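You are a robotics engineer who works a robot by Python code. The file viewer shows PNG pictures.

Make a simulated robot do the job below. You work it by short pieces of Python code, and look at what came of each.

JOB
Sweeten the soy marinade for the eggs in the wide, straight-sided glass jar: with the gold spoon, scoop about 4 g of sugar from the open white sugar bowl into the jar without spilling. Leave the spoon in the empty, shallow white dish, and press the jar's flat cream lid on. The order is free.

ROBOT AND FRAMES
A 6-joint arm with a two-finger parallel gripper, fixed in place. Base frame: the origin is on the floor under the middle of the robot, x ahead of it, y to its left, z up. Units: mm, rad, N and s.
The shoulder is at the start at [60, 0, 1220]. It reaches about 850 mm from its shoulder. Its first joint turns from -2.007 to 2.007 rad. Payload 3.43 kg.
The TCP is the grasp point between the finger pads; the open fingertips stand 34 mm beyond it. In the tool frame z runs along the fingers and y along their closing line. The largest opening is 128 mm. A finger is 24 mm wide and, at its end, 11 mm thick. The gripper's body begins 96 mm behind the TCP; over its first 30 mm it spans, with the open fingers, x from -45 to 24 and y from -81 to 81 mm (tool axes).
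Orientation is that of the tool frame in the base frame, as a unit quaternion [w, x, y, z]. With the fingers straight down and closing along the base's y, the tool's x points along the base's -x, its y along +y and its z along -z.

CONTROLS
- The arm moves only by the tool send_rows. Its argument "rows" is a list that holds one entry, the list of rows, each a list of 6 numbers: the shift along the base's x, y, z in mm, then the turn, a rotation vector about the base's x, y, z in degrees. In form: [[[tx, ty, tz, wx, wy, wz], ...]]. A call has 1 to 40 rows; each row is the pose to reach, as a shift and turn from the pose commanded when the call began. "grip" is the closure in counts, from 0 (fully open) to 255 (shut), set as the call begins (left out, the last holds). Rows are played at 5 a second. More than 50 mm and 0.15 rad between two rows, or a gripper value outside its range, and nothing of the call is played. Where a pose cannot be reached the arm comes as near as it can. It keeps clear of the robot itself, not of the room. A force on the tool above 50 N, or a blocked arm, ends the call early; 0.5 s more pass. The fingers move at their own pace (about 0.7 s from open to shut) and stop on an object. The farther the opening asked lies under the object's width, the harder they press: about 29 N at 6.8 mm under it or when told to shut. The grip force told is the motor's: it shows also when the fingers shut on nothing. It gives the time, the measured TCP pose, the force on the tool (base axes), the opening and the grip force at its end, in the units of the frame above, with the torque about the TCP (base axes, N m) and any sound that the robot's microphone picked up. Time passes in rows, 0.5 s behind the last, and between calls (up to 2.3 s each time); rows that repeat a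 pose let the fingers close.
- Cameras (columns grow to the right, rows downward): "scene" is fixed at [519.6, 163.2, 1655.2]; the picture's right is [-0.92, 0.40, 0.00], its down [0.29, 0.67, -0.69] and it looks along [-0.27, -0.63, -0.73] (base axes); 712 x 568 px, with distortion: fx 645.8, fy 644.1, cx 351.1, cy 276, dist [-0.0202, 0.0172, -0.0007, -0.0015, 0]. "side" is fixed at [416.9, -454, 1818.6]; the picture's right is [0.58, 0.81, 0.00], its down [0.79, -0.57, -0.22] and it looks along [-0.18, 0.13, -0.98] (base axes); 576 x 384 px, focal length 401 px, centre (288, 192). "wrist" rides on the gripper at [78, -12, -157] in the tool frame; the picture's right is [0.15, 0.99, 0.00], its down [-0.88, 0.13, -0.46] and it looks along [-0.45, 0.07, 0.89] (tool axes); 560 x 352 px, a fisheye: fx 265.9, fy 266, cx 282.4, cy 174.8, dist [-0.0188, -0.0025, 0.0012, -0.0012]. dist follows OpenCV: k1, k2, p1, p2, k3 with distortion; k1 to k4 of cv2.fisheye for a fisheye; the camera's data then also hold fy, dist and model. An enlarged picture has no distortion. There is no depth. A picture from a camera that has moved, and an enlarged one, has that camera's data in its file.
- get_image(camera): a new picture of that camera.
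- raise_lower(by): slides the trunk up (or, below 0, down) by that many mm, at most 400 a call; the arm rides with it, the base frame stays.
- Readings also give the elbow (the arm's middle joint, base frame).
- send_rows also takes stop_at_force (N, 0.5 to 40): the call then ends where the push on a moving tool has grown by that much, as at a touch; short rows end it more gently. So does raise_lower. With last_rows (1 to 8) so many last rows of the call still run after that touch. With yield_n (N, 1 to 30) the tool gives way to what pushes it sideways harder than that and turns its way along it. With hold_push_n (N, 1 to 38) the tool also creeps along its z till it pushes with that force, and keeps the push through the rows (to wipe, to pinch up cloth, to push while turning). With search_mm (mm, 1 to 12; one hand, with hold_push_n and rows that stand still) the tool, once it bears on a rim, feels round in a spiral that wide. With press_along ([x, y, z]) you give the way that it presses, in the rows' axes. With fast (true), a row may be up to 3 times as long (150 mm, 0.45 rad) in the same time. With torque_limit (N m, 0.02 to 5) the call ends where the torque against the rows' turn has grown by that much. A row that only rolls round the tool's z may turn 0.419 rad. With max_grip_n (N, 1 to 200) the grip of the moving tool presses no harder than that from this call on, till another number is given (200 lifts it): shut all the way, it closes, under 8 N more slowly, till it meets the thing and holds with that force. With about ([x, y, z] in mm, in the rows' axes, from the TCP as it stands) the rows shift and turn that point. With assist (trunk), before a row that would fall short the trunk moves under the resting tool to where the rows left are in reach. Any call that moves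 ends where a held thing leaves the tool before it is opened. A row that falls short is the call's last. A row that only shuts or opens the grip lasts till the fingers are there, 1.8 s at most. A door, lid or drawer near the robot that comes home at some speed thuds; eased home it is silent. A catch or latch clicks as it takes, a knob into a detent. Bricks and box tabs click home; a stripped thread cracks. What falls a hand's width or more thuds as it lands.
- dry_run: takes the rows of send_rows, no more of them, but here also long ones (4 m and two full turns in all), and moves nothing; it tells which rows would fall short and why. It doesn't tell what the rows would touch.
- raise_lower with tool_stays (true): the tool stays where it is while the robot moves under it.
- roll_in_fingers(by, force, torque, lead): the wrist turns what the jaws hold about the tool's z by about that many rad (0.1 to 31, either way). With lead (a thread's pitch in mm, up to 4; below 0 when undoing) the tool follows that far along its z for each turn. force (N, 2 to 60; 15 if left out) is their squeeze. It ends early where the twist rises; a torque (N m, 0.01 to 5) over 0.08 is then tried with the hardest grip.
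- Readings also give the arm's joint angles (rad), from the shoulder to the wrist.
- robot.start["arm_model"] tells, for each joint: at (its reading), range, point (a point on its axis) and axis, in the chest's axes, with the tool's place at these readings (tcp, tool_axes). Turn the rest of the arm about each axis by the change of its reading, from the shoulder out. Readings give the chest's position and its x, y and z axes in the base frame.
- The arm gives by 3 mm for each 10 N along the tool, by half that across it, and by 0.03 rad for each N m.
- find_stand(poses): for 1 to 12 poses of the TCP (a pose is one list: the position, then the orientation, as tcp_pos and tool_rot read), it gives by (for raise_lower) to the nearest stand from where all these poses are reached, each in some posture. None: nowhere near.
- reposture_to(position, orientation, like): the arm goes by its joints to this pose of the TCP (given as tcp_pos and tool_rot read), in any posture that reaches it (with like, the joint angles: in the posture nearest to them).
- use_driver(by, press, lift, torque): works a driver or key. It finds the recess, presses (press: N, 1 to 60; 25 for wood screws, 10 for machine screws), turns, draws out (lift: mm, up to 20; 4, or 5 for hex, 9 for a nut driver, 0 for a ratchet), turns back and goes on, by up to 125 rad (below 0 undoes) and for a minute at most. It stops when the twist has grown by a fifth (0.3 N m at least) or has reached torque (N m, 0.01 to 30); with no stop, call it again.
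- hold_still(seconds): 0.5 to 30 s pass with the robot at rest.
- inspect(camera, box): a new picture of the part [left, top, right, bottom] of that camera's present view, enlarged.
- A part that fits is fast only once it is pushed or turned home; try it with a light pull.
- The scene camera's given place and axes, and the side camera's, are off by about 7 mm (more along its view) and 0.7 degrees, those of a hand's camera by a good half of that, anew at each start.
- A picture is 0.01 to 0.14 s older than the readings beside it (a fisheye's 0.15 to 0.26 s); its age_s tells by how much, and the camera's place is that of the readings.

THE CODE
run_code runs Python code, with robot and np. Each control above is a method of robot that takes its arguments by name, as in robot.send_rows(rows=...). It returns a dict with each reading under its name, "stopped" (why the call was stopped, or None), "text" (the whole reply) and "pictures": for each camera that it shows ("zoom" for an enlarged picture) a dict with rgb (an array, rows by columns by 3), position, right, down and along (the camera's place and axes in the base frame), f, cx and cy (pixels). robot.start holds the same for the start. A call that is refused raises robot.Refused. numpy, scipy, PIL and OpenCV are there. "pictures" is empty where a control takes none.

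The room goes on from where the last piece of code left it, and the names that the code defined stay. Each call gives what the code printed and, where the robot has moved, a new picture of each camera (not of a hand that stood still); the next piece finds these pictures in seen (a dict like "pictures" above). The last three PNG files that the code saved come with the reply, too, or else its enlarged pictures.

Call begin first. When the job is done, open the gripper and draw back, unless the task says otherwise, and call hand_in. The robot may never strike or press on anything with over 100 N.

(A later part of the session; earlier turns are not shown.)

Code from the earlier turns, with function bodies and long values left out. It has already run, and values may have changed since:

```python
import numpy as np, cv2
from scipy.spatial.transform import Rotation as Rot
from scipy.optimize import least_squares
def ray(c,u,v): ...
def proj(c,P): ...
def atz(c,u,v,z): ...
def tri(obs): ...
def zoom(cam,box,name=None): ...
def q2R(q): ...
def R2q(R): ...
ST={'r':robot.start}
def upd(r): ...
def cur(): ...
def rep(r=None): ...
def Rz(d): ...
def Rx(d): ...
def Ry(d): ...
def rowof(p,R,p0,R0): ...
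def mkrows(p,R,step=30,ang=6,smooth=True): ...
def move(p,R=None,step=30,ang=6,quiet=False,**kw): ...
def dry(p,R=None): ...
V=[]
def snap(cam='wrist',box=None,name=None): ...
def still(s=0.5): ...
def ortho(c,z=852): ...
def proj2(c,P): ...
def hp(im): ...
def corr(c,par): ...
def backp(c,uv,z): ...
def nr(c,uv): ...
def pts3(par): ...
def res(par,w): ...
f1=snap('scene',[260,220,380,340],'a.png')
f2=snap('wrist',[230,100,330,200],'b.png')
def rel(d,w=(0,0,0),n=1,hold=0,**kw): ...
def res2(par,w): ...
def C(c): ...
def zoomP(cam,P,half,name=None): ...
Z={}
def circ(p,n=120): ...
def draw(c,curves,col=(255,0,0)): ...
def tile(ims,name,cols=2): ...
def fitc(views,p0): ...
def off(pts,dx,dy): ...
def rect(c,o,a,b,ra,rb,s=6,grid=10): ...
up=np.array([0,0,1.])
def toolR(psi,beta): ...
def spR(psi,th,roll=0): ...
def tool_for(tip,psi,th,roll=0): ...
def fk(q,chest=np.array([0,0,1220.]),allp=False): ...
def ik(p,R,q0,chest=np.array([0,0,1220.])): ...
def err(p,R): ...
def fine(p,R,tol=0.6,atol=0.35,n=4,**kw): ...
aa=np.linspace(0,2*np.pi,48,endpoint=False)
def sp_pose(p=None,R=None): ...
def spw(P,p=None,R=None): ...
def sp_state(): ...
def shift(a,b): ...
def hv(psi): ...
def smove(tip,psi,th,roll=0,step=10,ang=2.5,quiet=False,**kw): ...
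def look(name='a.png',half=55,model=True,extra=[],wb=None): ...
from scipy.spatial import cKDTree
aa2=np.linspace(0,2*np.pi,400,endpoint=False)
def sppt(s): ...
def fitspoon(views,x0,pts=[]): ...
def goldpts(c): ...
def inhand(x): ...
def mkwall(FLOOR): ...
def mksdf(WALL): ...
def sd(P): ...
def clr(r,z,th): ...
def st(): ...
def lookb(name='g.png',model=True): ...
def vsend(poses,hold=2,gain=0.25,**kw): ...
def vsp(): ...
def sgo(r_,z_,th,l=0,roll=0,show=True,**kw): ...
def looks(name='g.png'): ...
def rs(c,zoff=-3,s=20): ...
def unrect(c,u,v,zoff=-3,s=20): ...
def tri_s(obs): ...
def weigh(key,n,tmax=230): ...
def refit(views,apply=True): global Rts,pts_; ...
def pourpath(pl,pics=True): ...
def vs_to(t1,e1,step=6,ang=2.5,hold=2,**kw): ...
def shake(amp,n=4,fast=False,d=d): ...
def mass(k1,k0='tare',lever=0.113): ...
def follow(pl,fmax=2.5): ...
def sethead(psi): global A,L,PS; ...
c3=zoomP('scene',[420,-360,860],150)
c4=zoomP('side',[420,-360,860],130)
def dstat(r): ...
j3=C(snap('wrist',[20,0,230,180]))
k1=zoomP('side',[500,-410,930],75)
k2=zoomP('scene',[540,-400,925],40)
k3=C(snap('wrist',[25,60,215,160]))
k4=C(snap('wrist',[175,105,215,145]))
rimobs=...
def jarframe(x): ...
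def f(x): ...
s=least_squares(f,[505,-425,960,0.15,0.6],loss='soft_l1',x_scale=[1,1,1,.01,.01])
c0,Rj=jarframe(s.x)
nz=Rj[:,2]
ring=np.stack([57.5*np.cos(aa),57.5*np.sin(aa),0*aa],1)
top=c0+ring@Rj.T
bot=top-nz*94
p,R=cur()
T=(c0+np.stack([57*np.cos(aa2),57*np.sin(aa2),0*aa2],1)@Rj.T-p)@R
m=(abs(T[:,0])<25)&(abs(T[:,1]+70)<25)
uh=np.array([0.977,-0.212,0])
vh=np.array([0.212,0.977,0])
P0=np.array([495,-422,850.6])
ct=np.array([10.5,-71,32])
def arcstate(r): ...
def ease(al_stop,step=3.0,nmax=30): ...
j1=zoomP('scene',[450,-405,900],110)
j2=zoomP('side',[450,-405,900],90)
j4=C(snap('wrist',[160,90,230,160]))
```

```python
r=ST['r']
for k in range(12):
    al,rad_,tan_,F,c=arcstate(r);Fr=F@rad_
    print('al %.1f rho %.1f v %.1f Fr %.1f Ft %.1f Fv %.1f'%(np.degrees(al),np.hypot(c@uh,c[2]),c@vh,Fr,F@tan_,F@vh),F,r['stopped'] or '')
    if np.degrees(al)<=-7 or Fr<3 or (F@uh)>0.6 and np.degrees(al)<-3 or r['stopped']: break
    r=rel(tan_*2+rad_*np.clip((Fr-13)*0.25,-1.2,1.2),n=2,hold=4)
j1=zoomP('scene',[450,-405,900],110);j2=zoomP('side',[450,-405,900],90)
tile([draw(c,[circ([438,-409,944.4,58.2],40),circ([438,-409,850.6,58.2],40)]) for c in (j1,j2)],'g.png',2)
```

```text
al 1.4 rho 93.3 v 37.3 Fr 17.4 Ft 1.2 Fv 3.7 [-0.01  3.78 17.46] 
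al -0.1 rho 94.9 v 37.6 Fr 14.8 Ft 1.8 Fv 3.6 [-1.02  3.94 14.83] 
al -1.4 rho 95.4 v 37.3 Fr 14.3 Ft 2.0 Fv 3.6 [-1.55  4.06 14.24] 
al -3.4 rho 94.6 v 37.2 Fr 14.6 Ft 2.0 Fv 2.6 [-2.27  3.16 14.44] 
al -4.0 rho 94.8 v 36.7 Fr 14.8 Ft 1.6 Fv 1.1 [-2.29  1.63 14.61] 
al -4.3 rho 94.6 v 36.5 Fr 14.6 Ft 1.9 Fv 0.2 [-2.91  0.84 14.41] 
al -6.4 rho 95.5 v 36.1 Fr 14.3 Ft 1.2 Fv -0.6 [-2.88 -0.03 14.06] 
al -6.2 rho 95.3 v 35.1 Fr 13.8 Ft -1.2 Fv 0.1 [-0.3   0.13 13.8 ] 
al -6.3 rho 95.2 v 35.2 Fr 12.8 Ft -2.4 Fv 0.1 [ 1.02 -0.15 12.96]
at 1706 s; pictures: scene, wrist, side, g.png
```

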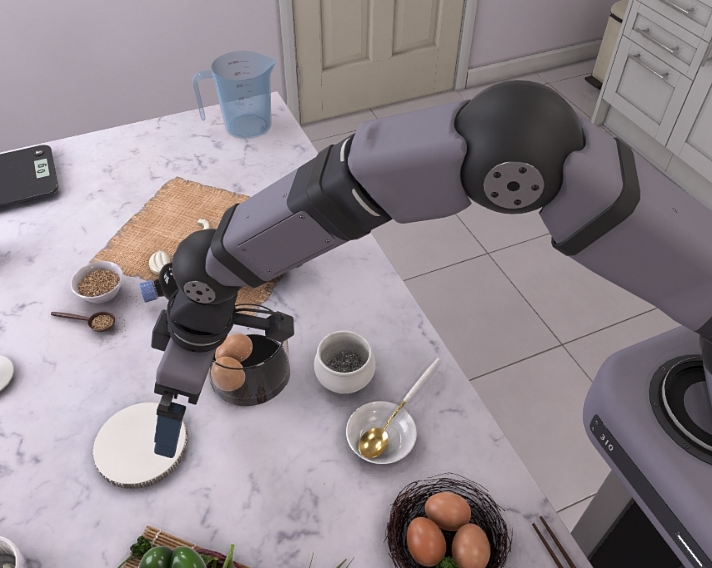

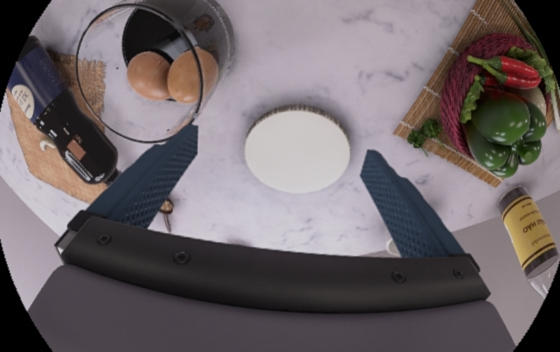

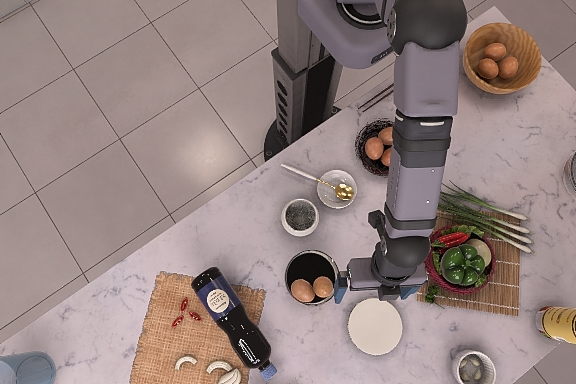

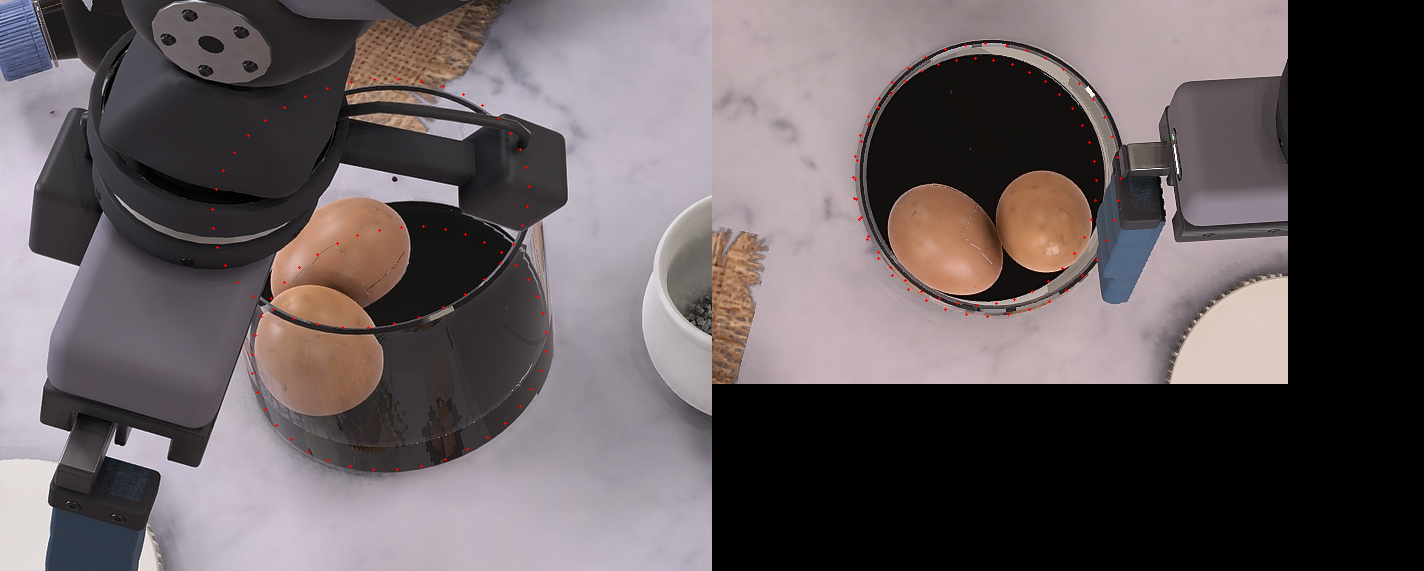

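```python
r=ST['r']
for k in range(14):
    F=np.array(r['mean force']);print(F,r['tcp_pos'])
    if F[2]<0.5: break
    r=rel([np.clip(F[0]*0.5,-1,1),np.clip(F[1]*0.5,-1,1),1.5],hold=3)
r=rel([0,0,20],n=4);r=rel([0,0,40],n=3,hold=2);rep()
r=rel([20,70,0],n=4,hold=2);still(2);rep()
j1=zoomP('scene',[450,-405,890],110);j2=zoomP('side',[470,-405,880],110);j3=zoomP('wrist',[470,-410,880],130);j4=zoomP('side',[437,-406,920],68)
tile([j1['rgb'],j2['rgb'],j3['rgb'],j4['rgb']],'g.png',2)
```

```text
[ 1.02 -0.15 12.96] [531.4, -325.1, 977.1]
[ 0.34 -0.6  12.25] [531.5, -325.2, 977.4]
[1.26 0.   9.65] [530.0, -325.0, 978.8]
[ 0.59 -0.94  8.91] [530.0, -324.9, 978.9]
[-0.01 -0.74  6.76] [530.7, -325.2, 979.3]
[0.47 0.02 6.26] [530.7, -325.3, 979.4]
[ 0.11 -1.01  3.73] [531.0, -326.1, 979.0]
[ 0.09 -2.27  2.44] [531.1, -326.2, 979.4]
[ 0.97 -0.78  1.42] [530.5, -326.0, 979.4]
[ 0.22 -0.09 -0.17] [530.0, -325.1, 981.6]
t 1716.4 tcp [531.1, -325.7, 1042.0] q [0.133, 0.28, 0.95, -0.036] F [0.2, 0.0, 0.1] T [0.03, 0.04, -0.04] gap 127.9 0.0 j [0.614, 0.747, 0.0, 1.381, 0.024, 0.737, -0.056] stop None
t 1720.0 tcp [551.4, -256.4, 1043.2] q [0.133, 0.28, 0.95, -0.036] F [0.4, 0.3, 0.1] T [0.0, -0.02, -0.02] gap 127.9 0.1 j [0.471, 0.686, 0.0, 1.489, -0.037, 0.689, 0.127] stop None
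at 1721 s; pictures: scene, wrist, side, g.png
```

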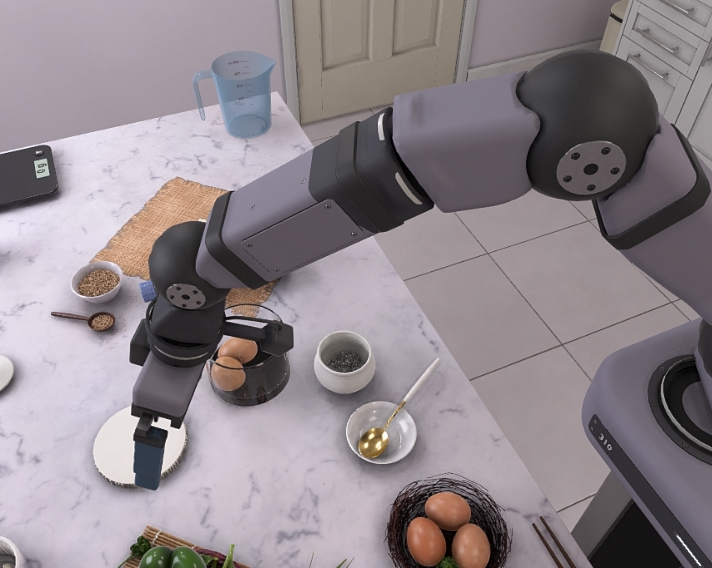

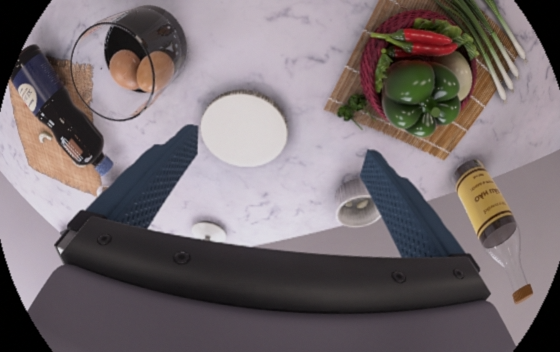

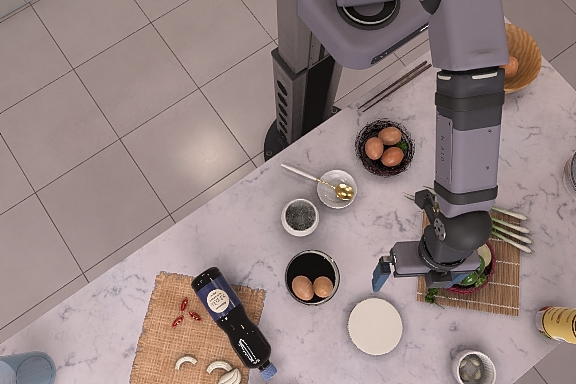

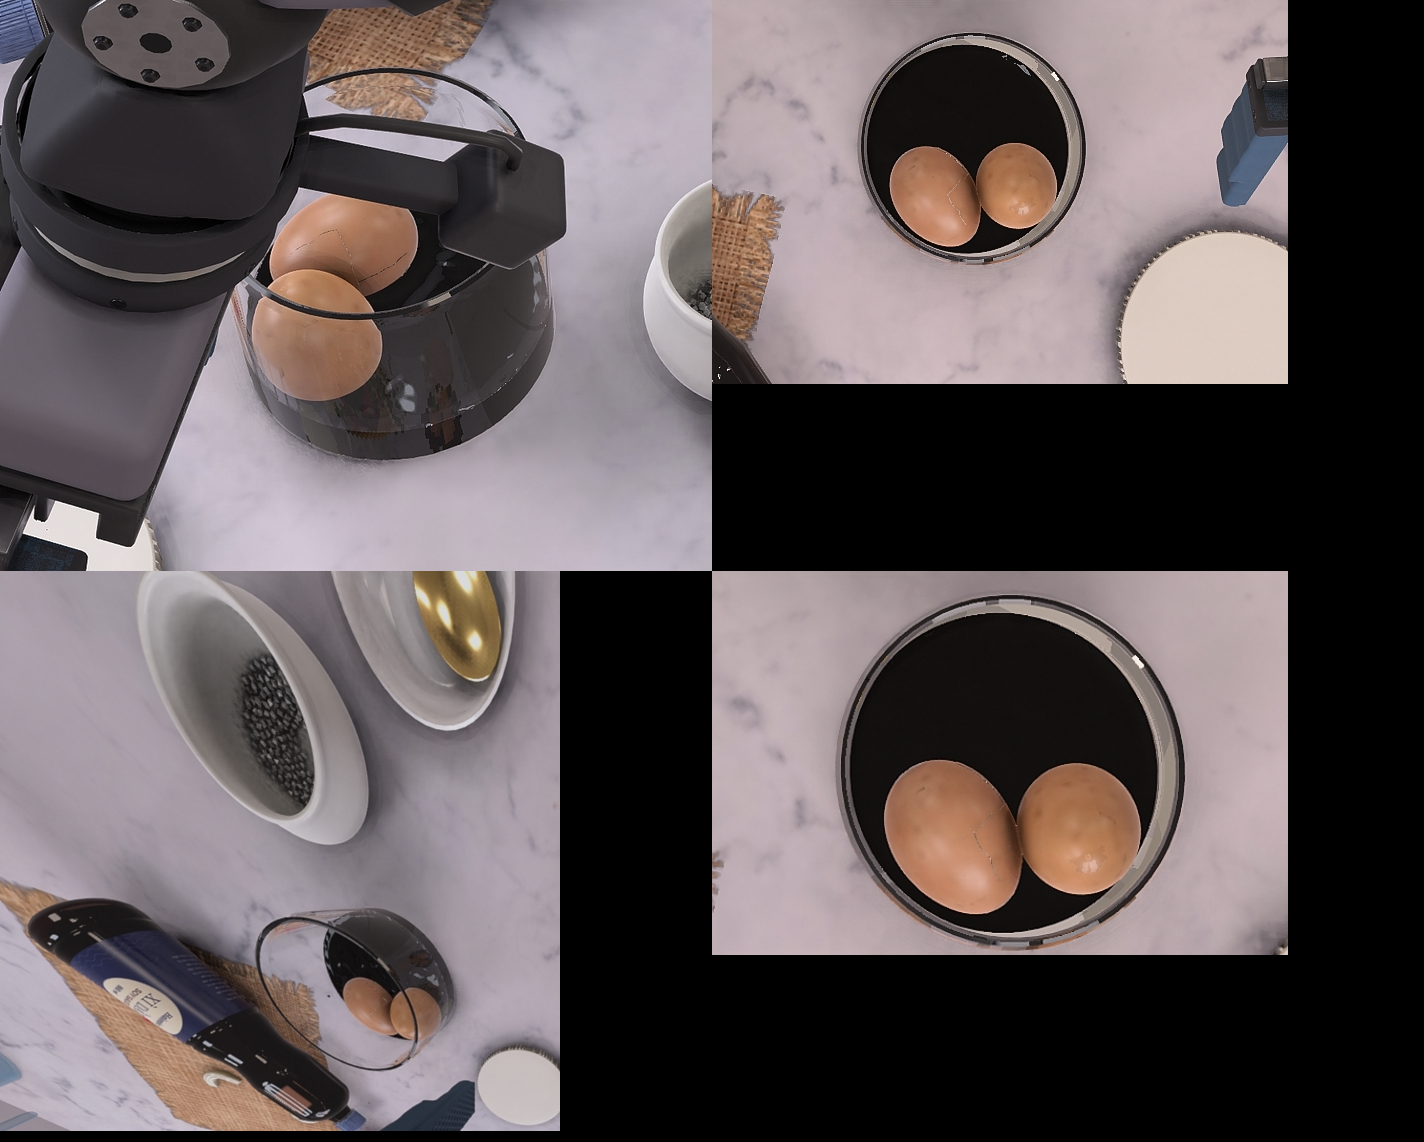

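```python
EO=[Z['jar'][0],Z['jar'][1],c3,c4]
JC=np.array([437,-406,0.])
def high(p,R,**kw):
    # path check: lowest finger corner must stay above 985
    rows=mkrows(p,R,20,5);p0,R0=cur();lo=1e9
    for q in rows:
        Rr=Rot.from_rotvec(q[3:],degrees=True).as_matrix()@R0
        lo=min(lo,min((p0+q[:3]+Rr@[x,y,34])[2] for x in (-12,12) for y in (-76,76)))
    assert lo>975,lo
    return move(p,R,step=20,ang=5,quiet=True,**kw)
EV=[]
high([470,-395,1040],toolR(150,-3));still(0.6);EV.append(zoomP('wrist',JC+[0,0,895],62))
high([430,-380,1035],toolR(150,-3));still(0.6);EV.append(zoomP('wrist',JC+[0,0,895],62))
high([430,-440,1035],toolR(90,0));still(0.6);EV.append(zoomP('wrist',JC+[0,0,895],62))
high([250,-470,1080],toolR(90,0));still(0.6)
EV+=[zoomP('scene',JC+[0,0,895],62),zoomP('side',JC+[0,0,895],58)]
tile([c['rgb'] for c in EV[:3]]+[EV[3]['rgb'][:,60:660],EV[4]['rgb']],'g.png',3)
tile([Z['jar'][0]['rgb'],Z['jar'][1]['rgb'],V[9]['rgb'],V[11]['rgb']],'h.png',2)
```

```text
at 1737 s; pictures: scene, wrist, side, g.png, h.png
```

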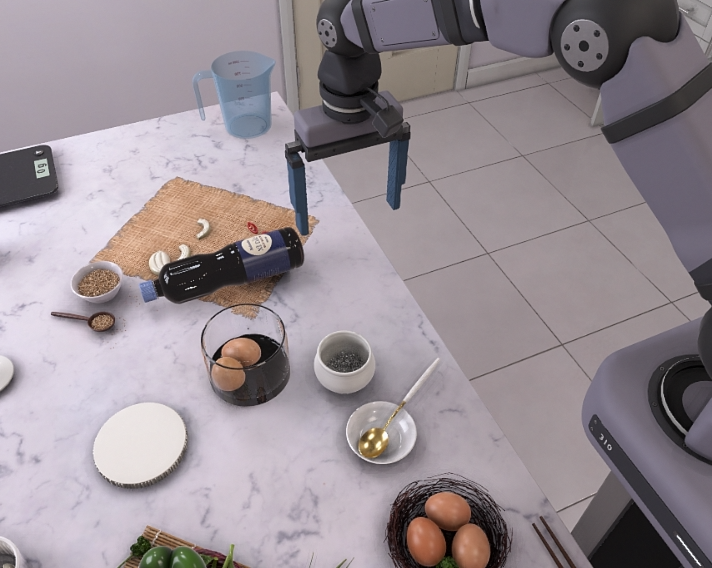

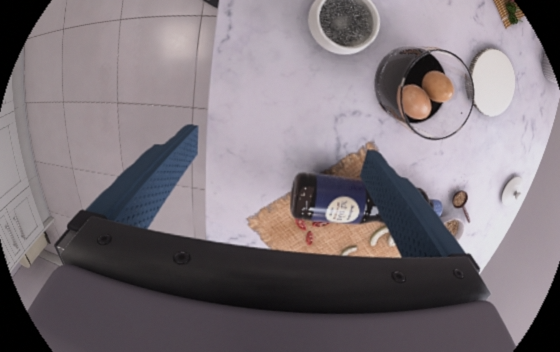

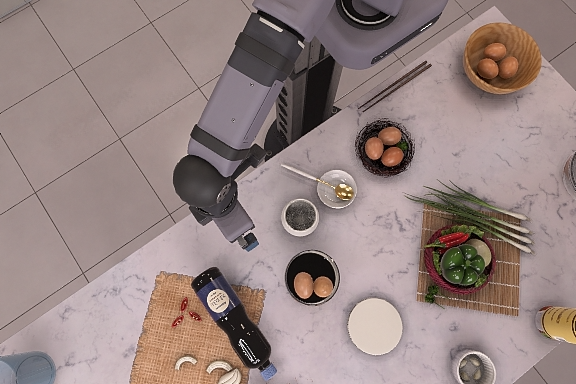

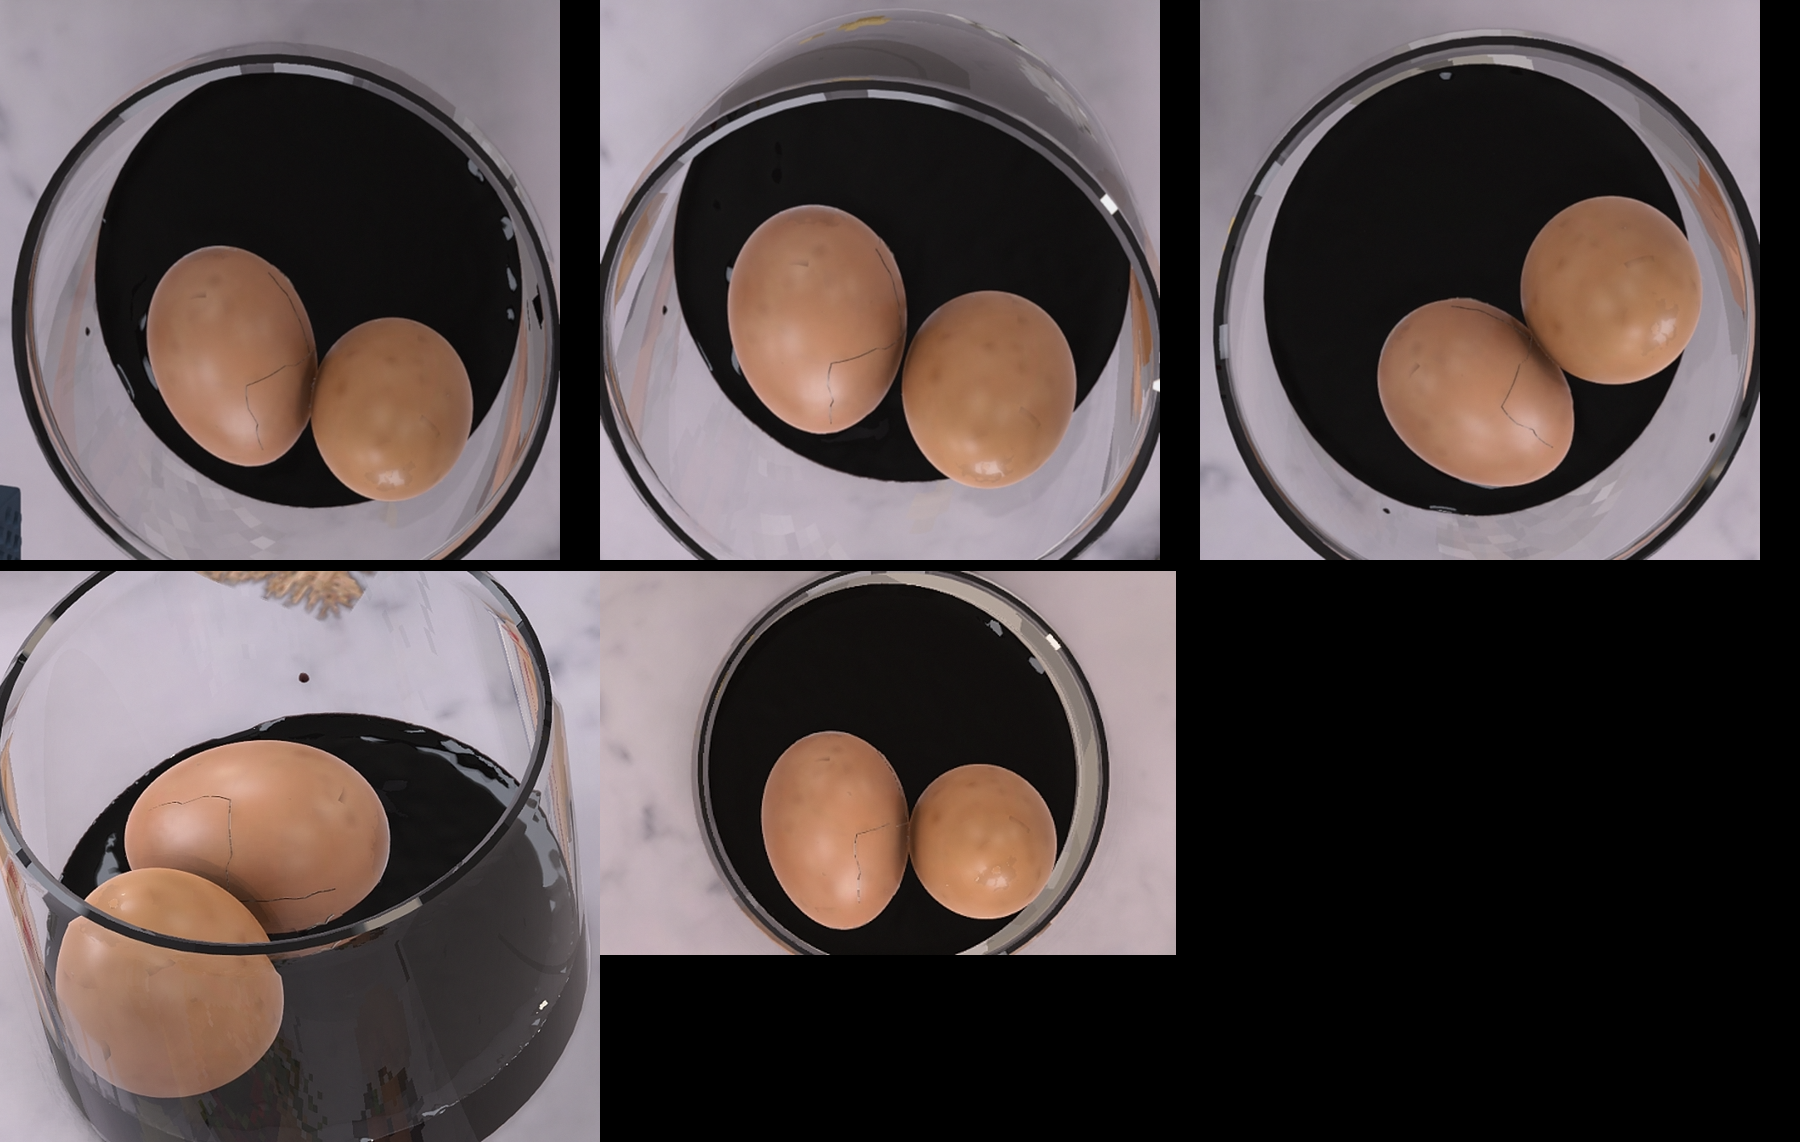

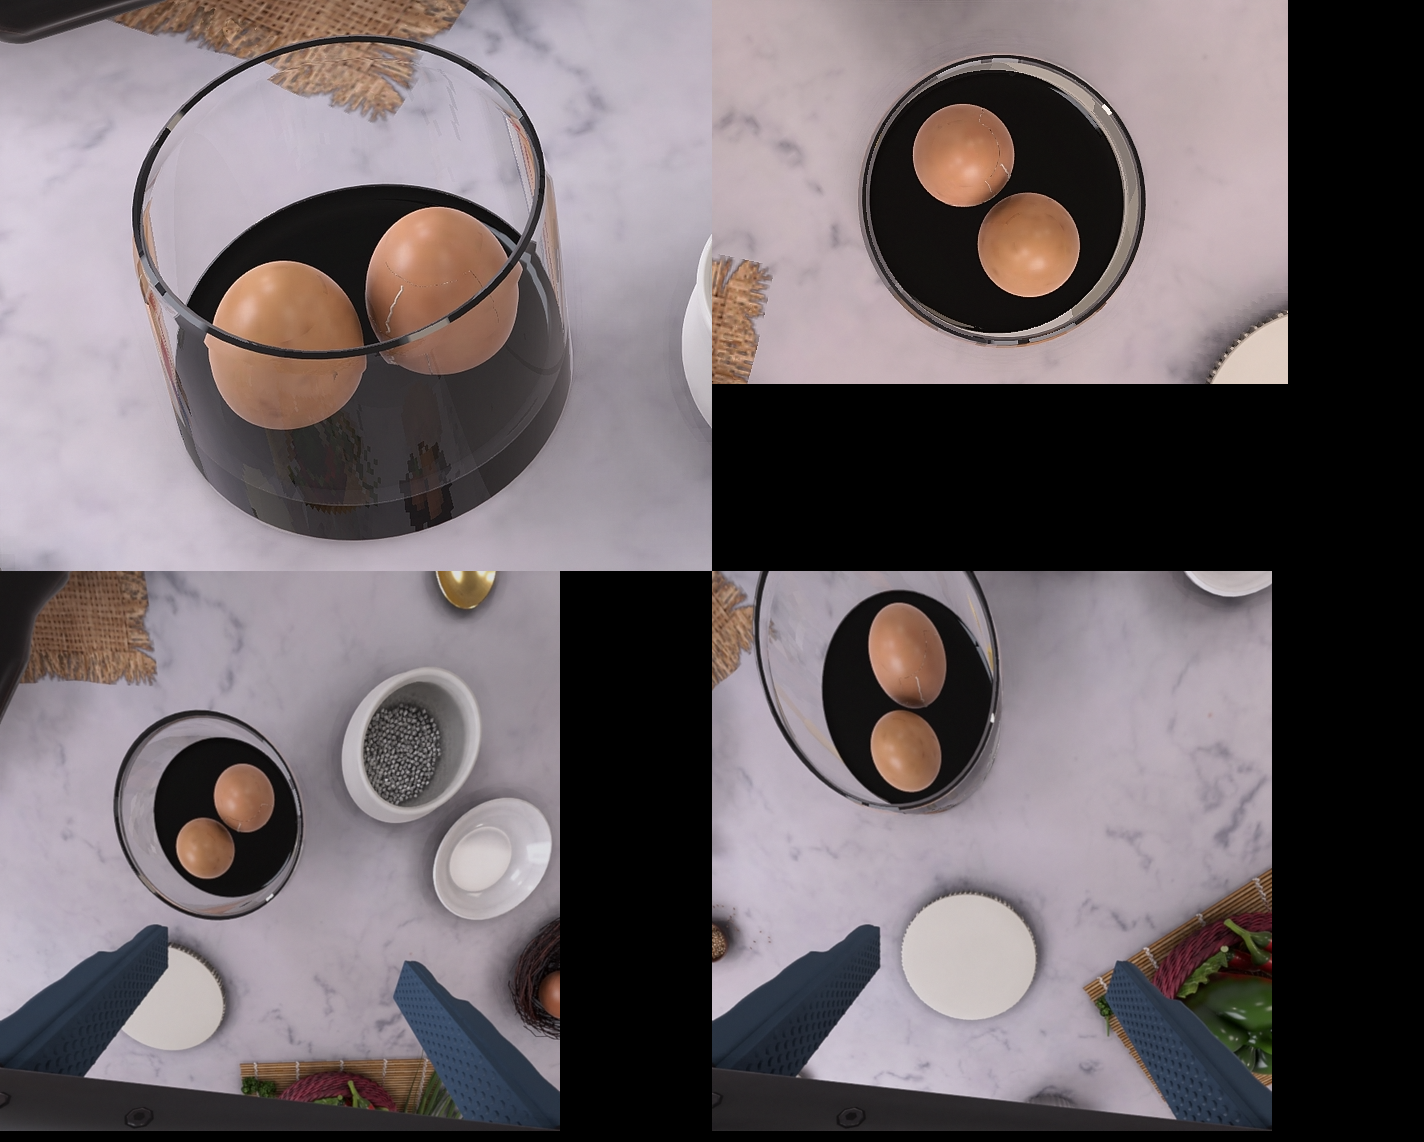

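```python
def eggmask(c):
    h=cv2.cvtColor(c['rgb'],cv2.COLOR_RGB2HSV)
    m=((h[...,0]>2)&(h[...,0]<22)&(h[...,1]>50)&(h[...,2]>55)).astype(np.uint8)
    m=cv2.morphologyEx(m,cv2.MORPH_CLOSE,np.ones((3,3)));m=cv2.morphologyEx(m,cv2.MORPH_OPEN,np.ones((9,9)))
    cn=cv2.findContours(m,cv2.RETR_EXTERNAL,cv2.CHAIN_APPROX_NONE)[0]
    return np.concatenate([k[:,0] for k in cn if len(k)>100]).astype(float)
tt_,ph_=np.meshgrid(-np.cos(np.linspace(0,np.pi,41)),np.linspace(0,2*np.pi,60,endpoint=False))
def eggpts(x,sh):
    Ln,D,k=sh;r=D/2*np.sqrt(1-tt_**2)*(1-k*tt_)
    P=np.stack([r*np.cos(ph_),r*np.sin(ph_),Ln/2*tt_],-1).reshape(-1,3)
    return np.array(x[:3])+P@Rot.from_rotvec([x[3],x[4],0]).as_matrix().T
def eggaxis(x): return Rot.from_rotvec([x[3],x[4],0]).as_matrix()[:,2]
def hull_d(c,P,g):
    uv=proj2(c,P);hi=cv2.convexHull(uv.astype(np.float32),returnPoints=False)[:,0];Hh=uv[hi];e=np.roll(Hh,-1,0)-Hh;n=np.stack([e[:,1],-e[:,0]],1);n/=np.linalg.norm(n,axis=1)[:,None]+1e-12
    n*=np.sign(((Hh-Hh.mean(0))*n).sum(1))[:,None]
    return ((g[:,None]-Hh[None])*n[None]).sum(2).max(1)*np.mean((P-c['position'])@c['along'])/c['f']
def fiteggs(views,xs,sh,free_shape=False,thr=(6,3,1.5)):
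    gs=[eggmask(c)[::6] for c in views];x=np.r_[np.ravel(xs),sh,np.zeros(2*len(views))];ne=len(xs)
    for th_ in thr:
        sel=[]
        for c,g in zip(views,gs):
            d=np.stack([np.abs(hull_d(c,eggpts(x[5*i:5*i+5],x[5*ne:5*ne+3]),g)) for i in range(ne)]);sel.append([g[(d.argmin(0)==i)&(d[i]<th_)] for i in range(ne)])
        def f(x):
            s_=x[5*ne:5*ne+3];out=[]
            for k,c in enumerate(views):
                o_=x[5*ne+3+2*k]*c['right']+x[5*ne+4+2*k]*c['down']
                for i in range(ne):
                    if len(sel[k][i]): out.append(hull_d(c,eggpts(x[5*i:5*i+5],s_)+o_,sel[k][i]))
            out.append(x[5*ne+3:]*1.5);out.append((s_-sh)*(np.array([0.05,0.05,1]) if free_shape else np.array([30,30,1000])));return np.concatenate(out)
        s=least_squares(f,x,loss='soft_l1',f_scale=0.4,diff_step=None,x_scale=np.r_[[1,1,1,.03,.03]*ne,1,1,.02,np.ones(2*len(views))],max_nfev=25);x=s.x
    out=[x[5*i:5*i+5] for i in range(ne)];s_=x[5*ne:5*ne+3]
    for e in out:
        a=eggaxis(e);print('centre',e[:3],'axis',a,'tilt %.0f az %.0f'%(np.degrees(np.arccos(a[2])),np.degrees(np.arctan2(a[1],a[0]))),'bottom z %.1f top %.1f'%(eggpts(e,s_)[:,2].min(),eggpts(e,s_)[:,2].max()))
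    print('shape',s_,'rms',np.sqrt(np.mean(s.fun**2)));return out,s_
def eggdraw(c,es,sh):
    im=c['rgb'].copy()
    for e in es:
        uv=proj2(c,eggpts(e,sh));cv2.polylines(im,[cv2.convexHull(uv.astype(np.float32)).astype(np.int32)],True,(0,255,0),1)
        u,v=proj2(c,e[:3]+eggaxis(e)*sh[0]/2)[0];cv2.circle(im,(int(u),int(v)),3,(0,0,255),-1)
    return im
EN,SH=fiteggs([EV[0],EV[1],EV[2],EV[3],EV[4]],[[441,-431,878,0.2,1.5],[462,-392,884,0,0.4]],np.array([57,43,0.1]),True)
E0,_=fiteggs([EO[0],EO[1],C(V[9]),C(V[11]),C(V[13])],[[411,-408,884,0,0],[457,-408,884,0,0]],SH)
tile([eggdraw(c,EN,SH)[:,:600] for c in EV]+[eggdraw(EO[0],E0,SH)[:,60:660]],'g.png',3)
```

```text
centre [ 441.74 -429.    879.8 ] axis [ 0.87 -0.45 -0.19] tilt 101 az -27 bottom z 857.9 top 902.6
centre [ 469.74 -394.76  888.39] axis [ 0.17 -0.09  0.98] tilt 11 az -27 bottom z 859.0 top 917.6
shape [59.07 44.02  0.09] rms 0.5000638810387305
centre [ 411.95 -406.9   887.  ] axis [ 0.02 -0.02  1.  ] tilt 2 az -43 bottom z 857.5 top 916.5
centre [ 459.57 -406.52  886.32] axis [-0.02 -0.01  1.  ] tilt 1 az -145 bottom z 856.8 top 915.8
shape [59.07 44.06  0.09] rms 0.35654101714361564
at 1737 s; pictures: g.png
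```

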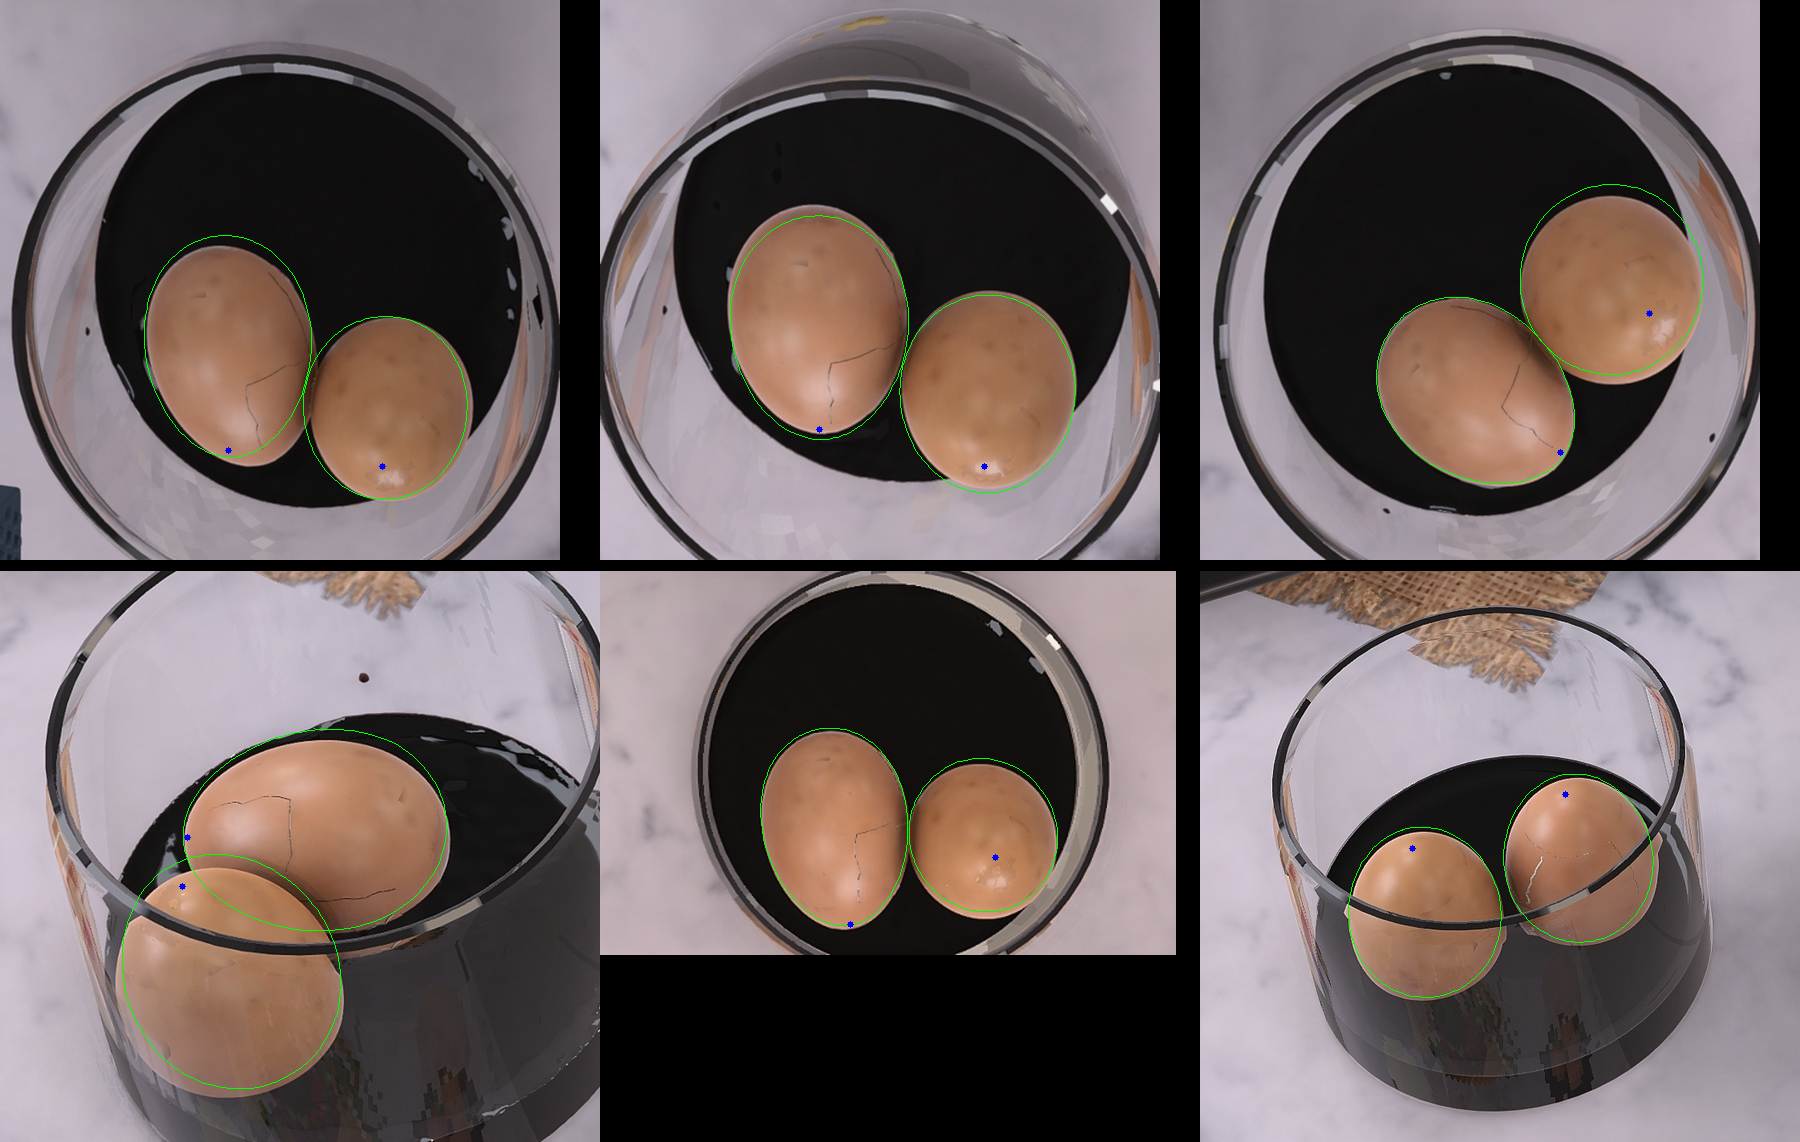

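```python
def unwrap(c,e,sh,yaw=0,W=720,Hh=200,hpf=True,dxy=(0,0)):
    ph,th=np.meshgrid(np.linspace(0,2*np.pi,W,endpoint=False),np.linspace(0.05,np.pi*0.8,Hh));t_=np.cos(th)
    Ln,D,k=sh;r=D/2*np.sin(th)*(1-k*t_);Re=Rot.from_rotvec([e[3],e[4],0]).as_matrix()@Rz(yaw)
    Pl=np.stack([r*np.cos(ph),r*np.sin(ph),Ln/2*t_],-1).reshape(-1,3);N=Pl/np.array([D*D,D*D,Ln*Ln]);N/=np.linalg.norm(N,axis=1)[:,None]
    P=e[:3]+Pl@Re.T;N=N@Re.T;v=c['position']-P;v/=np.linalg.norm(v,axis=1)[:,None]
    # recentre the model on this view's outline
    g=eggmask(c)[::4];E=eggpts(e,sh);g=g[np.abs(hull_d(c,E,g))<3.5]
    s=least_squares(lambda d:hull_d(c,E+d[0]*c['right']+d[1]*c['down'],g),[0,0],loss='soft_l1',f_scale=0.3)
    uv=proj2(c,P+s.x[0]*c['right']+s.x[1]*c['down']).reshape(Hh,W,2).astype(np.float32)
    im=cv2.remap(c['rgb'],uv[...,0],uv[...,1],cv2.INTER_CUBIC);ok=((N*v).sum(1)>0.2).reshape(Hh,W)
    if hpf:
        g=im[...,1].astype(np.float32);g=cv2.GaussianBlur(g,(0,0),1.0)/(cv2.GaussianBlur(g,(0,0),9)+1);im=np.repeat(np.clip(128+(g-1)*1200,0,255).astype(np.uint8)[...,None],3,2)
    im[~ok]=0;im=np.ascontiguousarray(im)
    for a in range(0,360,30): cv2.putText(im,str(a),(a*W//360,Hh-3),0,0.35,(255,0,0))
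    return im
for i,nm in ((0,'g.png'),(1,'h.png')):
    tile([unwrap(c,E0[i],SH) for c in (EO[0],EO[1],C(V[9]),C(V[11]))]+[unwrap(c,EN[i],SH) for c in (EV[3],EV[4],EV[0],EV[2])],nm,2)
```

```text
at 1737 s; pictures: g.png, h.png
```

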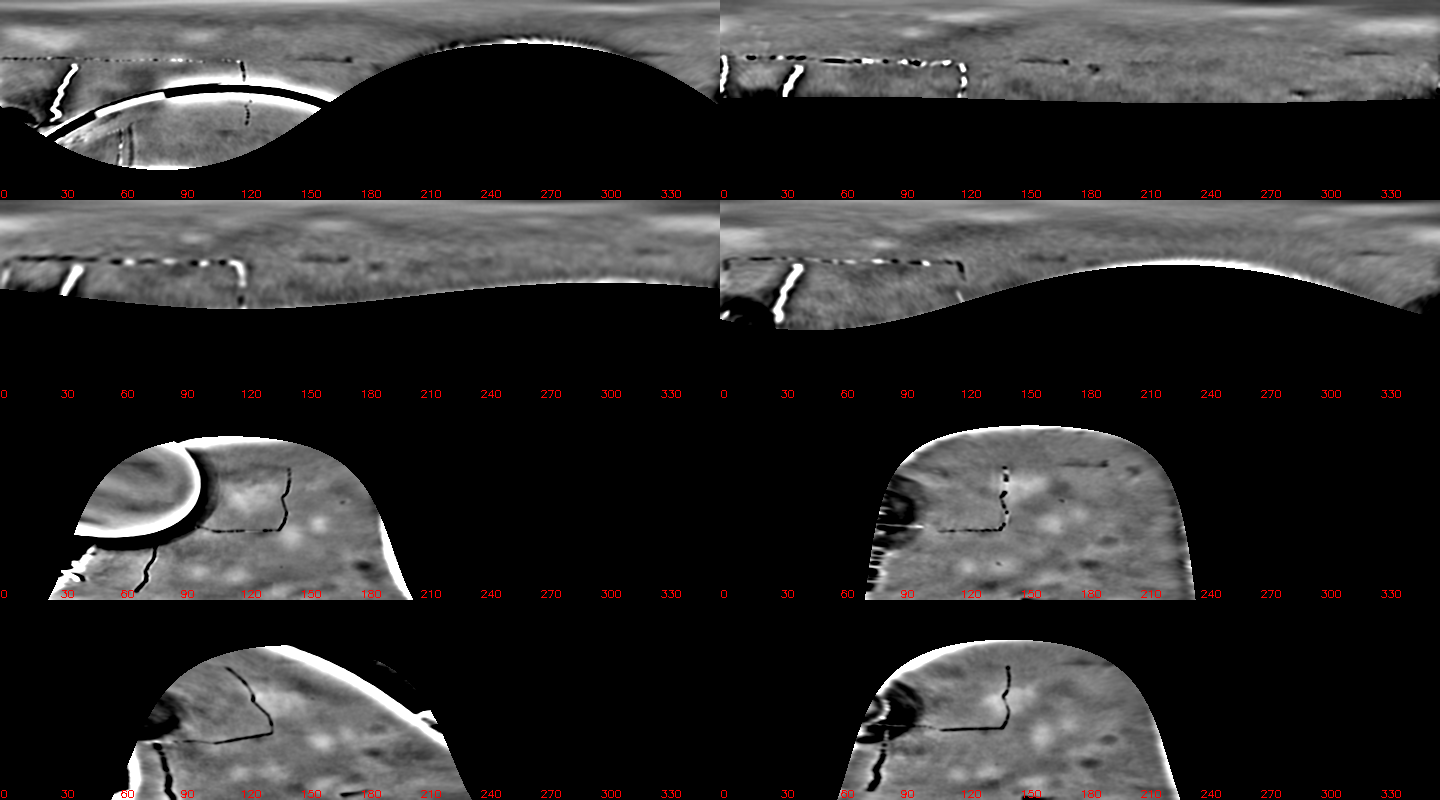

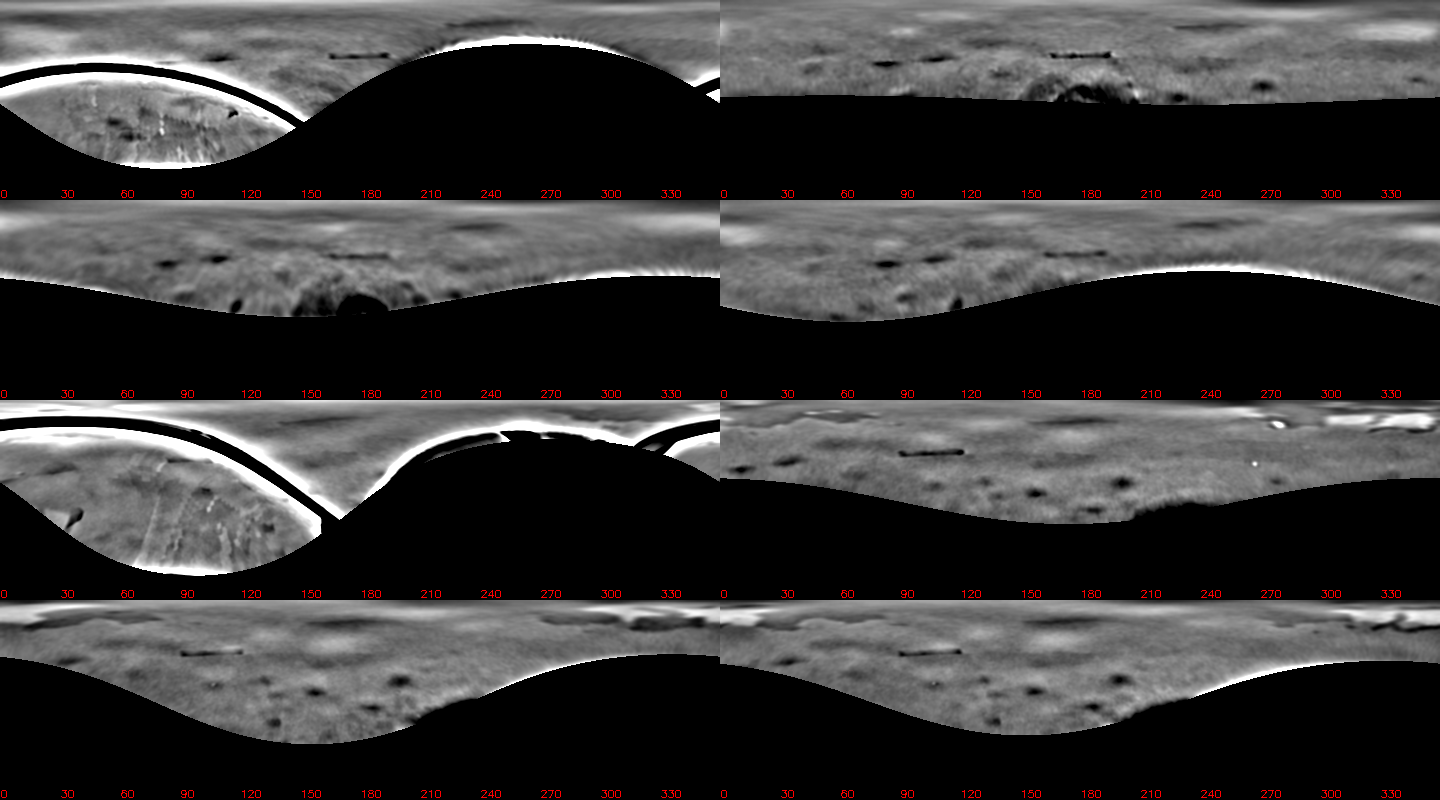

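```python
def rimfit(views,x0,band=4.0):
    # dark rim band: take darkest point across the predicted circle
    x=np.array(x0,float)
    for it in range(3):
        obs_=[]
        for c in views:
            g=cv2.GaussianBlur(cv2.cvtColor(c['rgb'],cv2.COLOR_RGB2GRAY).astype(np.float32),(0,0),1.0);pts=[]
            for a in np.linspace(0,2*np.pi,72,endpoint=False):
                rs_=x[3]+np.arange(band,-band,-0.1);P=np.stack([x[0]+rs_*np.cos(a),x[1]+rs_*np.sin(a),np.full(len(rs_),x[2])],1);uv=proj2(c,P)
                if uv.min()<2 or uv[:,0].max()>g.shape[1]-3 or uv[:,1].max()>g.shape[0]-3: continue
                pr=cv2.remap(g,uv[:,:1].astype(np.float32),uv[:,1:].astype(np.float32),cv2.INTER_LINEAR)[:,0];dg=pr[3:]-pr[:-3];i=dg.argmin()
                if dg[i]<-15: pts.append((uv[i+1]+uv[i+2])/2)
            obs_.append((c,pts))
        def f(p): return np.concatenate([np.linalg.norm(backp(c,pts,p[2])[:,:2]-p[:2],axis=1)-p[3] for c,pts in obs_ if len(pts)])
        s=least_squares(f,x,loss='cauchy',f_scale=0.5);x=s.x;band=max(2,band*0.7)
    return x,np.median(np.abs(s.fun))
print('fixed',rimfit([EV[3],EV[4]],[437,-406,944.5,58]))
print('wrist',rimfit(EV[:3],[437,-406,944.5,58]))
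print('all',rimfit(EV,[437,-406,944.5,58]))
print('soy',rimfit([EV[0],EV[2],EV[4],EV[3]],[437,-406,872,55],5))
c=C(f2);p,R=c['p'],c['R']
im1=rect(c,p+R@[12,0,0],R[:,1],R[:,2],(-30,30),(-40,40),7)
c=C(f1);p,R=c['p'],c['R']
im2=rect(c,p+R@[-12,0,0],R[:,1],R[:,2],(-30,30),(-100,40),5)
c=C(V[-1]);p,R=c['p'],c['R']
im3=rect(c,p+R@[12,0,0],R[:,1],R[:,2],(-30,30),(-100,40),5)
tile([im1,im2,im3],'g.png',3)
```

```text
fixed (array([ 437.64, -405.46,  944.39,   58.11]), np.float64(0.27605191904807924))
wrist (array([ 440.  , -406.42,  937.47,   59.52]), np.float64(0.3210345526399436))
all (array([ 437.89, -405.45,  944.15,   57.96]), np.float64(0.5456226279992222))
soy (array([ 438.22, -406.8 ,  871.9 ,   57.89]), np.float64(0.5858895323187809))
at 1737 s; pictures: g.png
```

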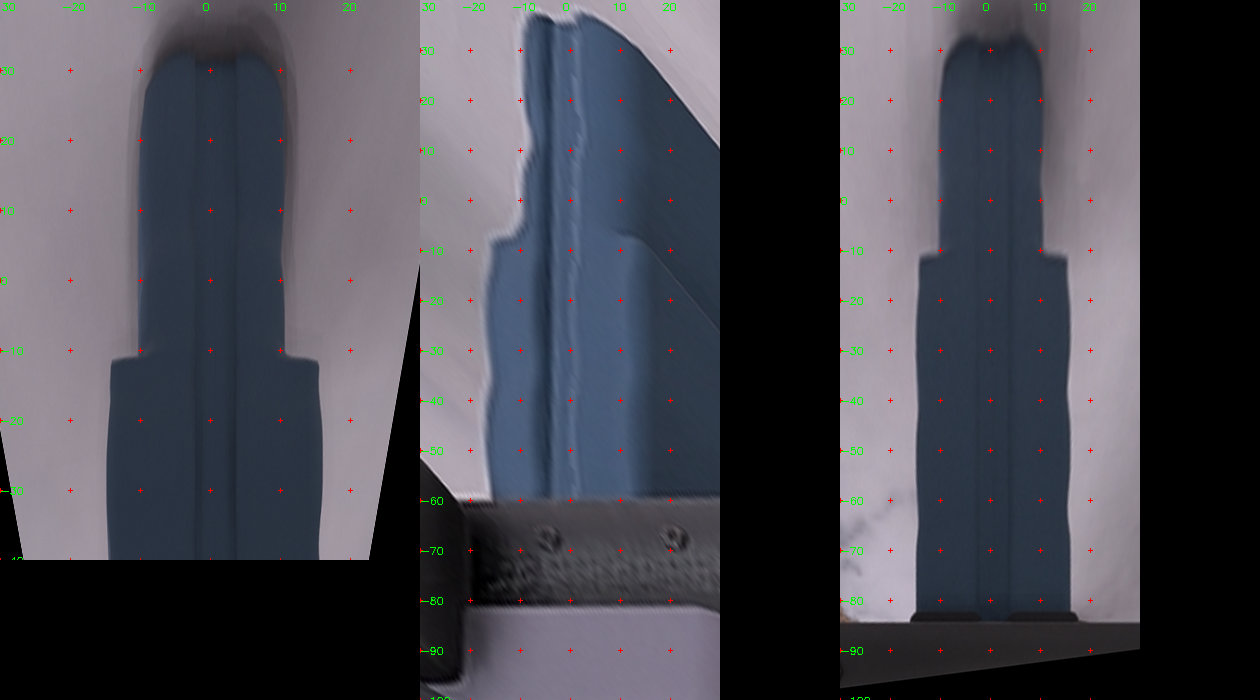

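```python
JC=np.array([437.7,-405.5,0]);RIN=55.3
def fingerpts(gap):
    P=[]
    for sg in (-1,1):
        for z in list(np.arange(34,-10.1,-2))+list(np.arange(-10.5,-96,-3)):
            th=10.5 if z>-10.2 else 15.7
            for x in (-12,-6,0,6,12):
                for y in (0,th/2,th): P.append([x,sg*(gap/2+y),z])
    return np.array(P)
def egg_d(P,e,sh=None):
    sh=SH if sh is None else sh
    Q=(P-e[:3])@Rot.from_rotvec([e[3],e[4],0]).as_matrix();t_=-np.cos(np.linspace(0,np.pi,120));pr=np.stack([sh[1]/2*np.sqrt(1-t_**2)*(1-sh[2]*t_),sh[0]/2*t_],1)
    q=np.stack([np.hypot(Q[:,0],Q[:,1]),Q[:,2]],1);d,i=cKDTree(pr).query(q)
    return d*np.where(np.linalg.norm(q,axis=1)<np.linalg.norm(pr[i],axis=1),-1,1)
def clear(p,R,gap,eggs):
    P=p+fingerpts(gap)@R.T;rho=np.hypot(*(P-JC)[:,:2].T);ins=P[:,2]<946
    w=(RIN-rho[ins]).min() if ins.any() else 99
    body=p+np.array([[x,y,z] for x in (-45,24) for y in (-81,81) for z in (-96,-126)]+[[100,-12,-150],[100,-12,-170]])@R.T
    return [round(float(v),1) for v in [w,*[egg_d(P,e).min() for e in eggs],body[:,2].min()-945,P[:,2].min()]]
eB=EN[1];eA=EN[0]
def gpose(cen,psi,beta,roll,depth,xo):
    R=toolR(psi,beta)@Rx(roll);return cen-R@np.array([xo,0,34-depth]),R
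wid=eB[:3]-eggaxis(eB)*2.7
best=[]
for psi in range(180,221,5):
  for beta in (-5,-9,-13):
    for roll in (-8,-4,0,4):
      for xo in (-4,-6,-8):
        for depth in (-6,-4,-2,0,2,4,6):
            p,R=gpose(wid,psi,beta,roll,depth,xo);c=clear(p,R,50,[eA,eB])
            if c[0]>=1.3 and c[1]>=0.8: best.append((depth,psi,beta,roll,xo,c))
best.sort(key=lambda b:(-b[0],-b[5][0]-b[5][1]))
for b in best[:12]: print(b)
```

```text
at 1737 s; pictures: none, as the robot has not moved
```

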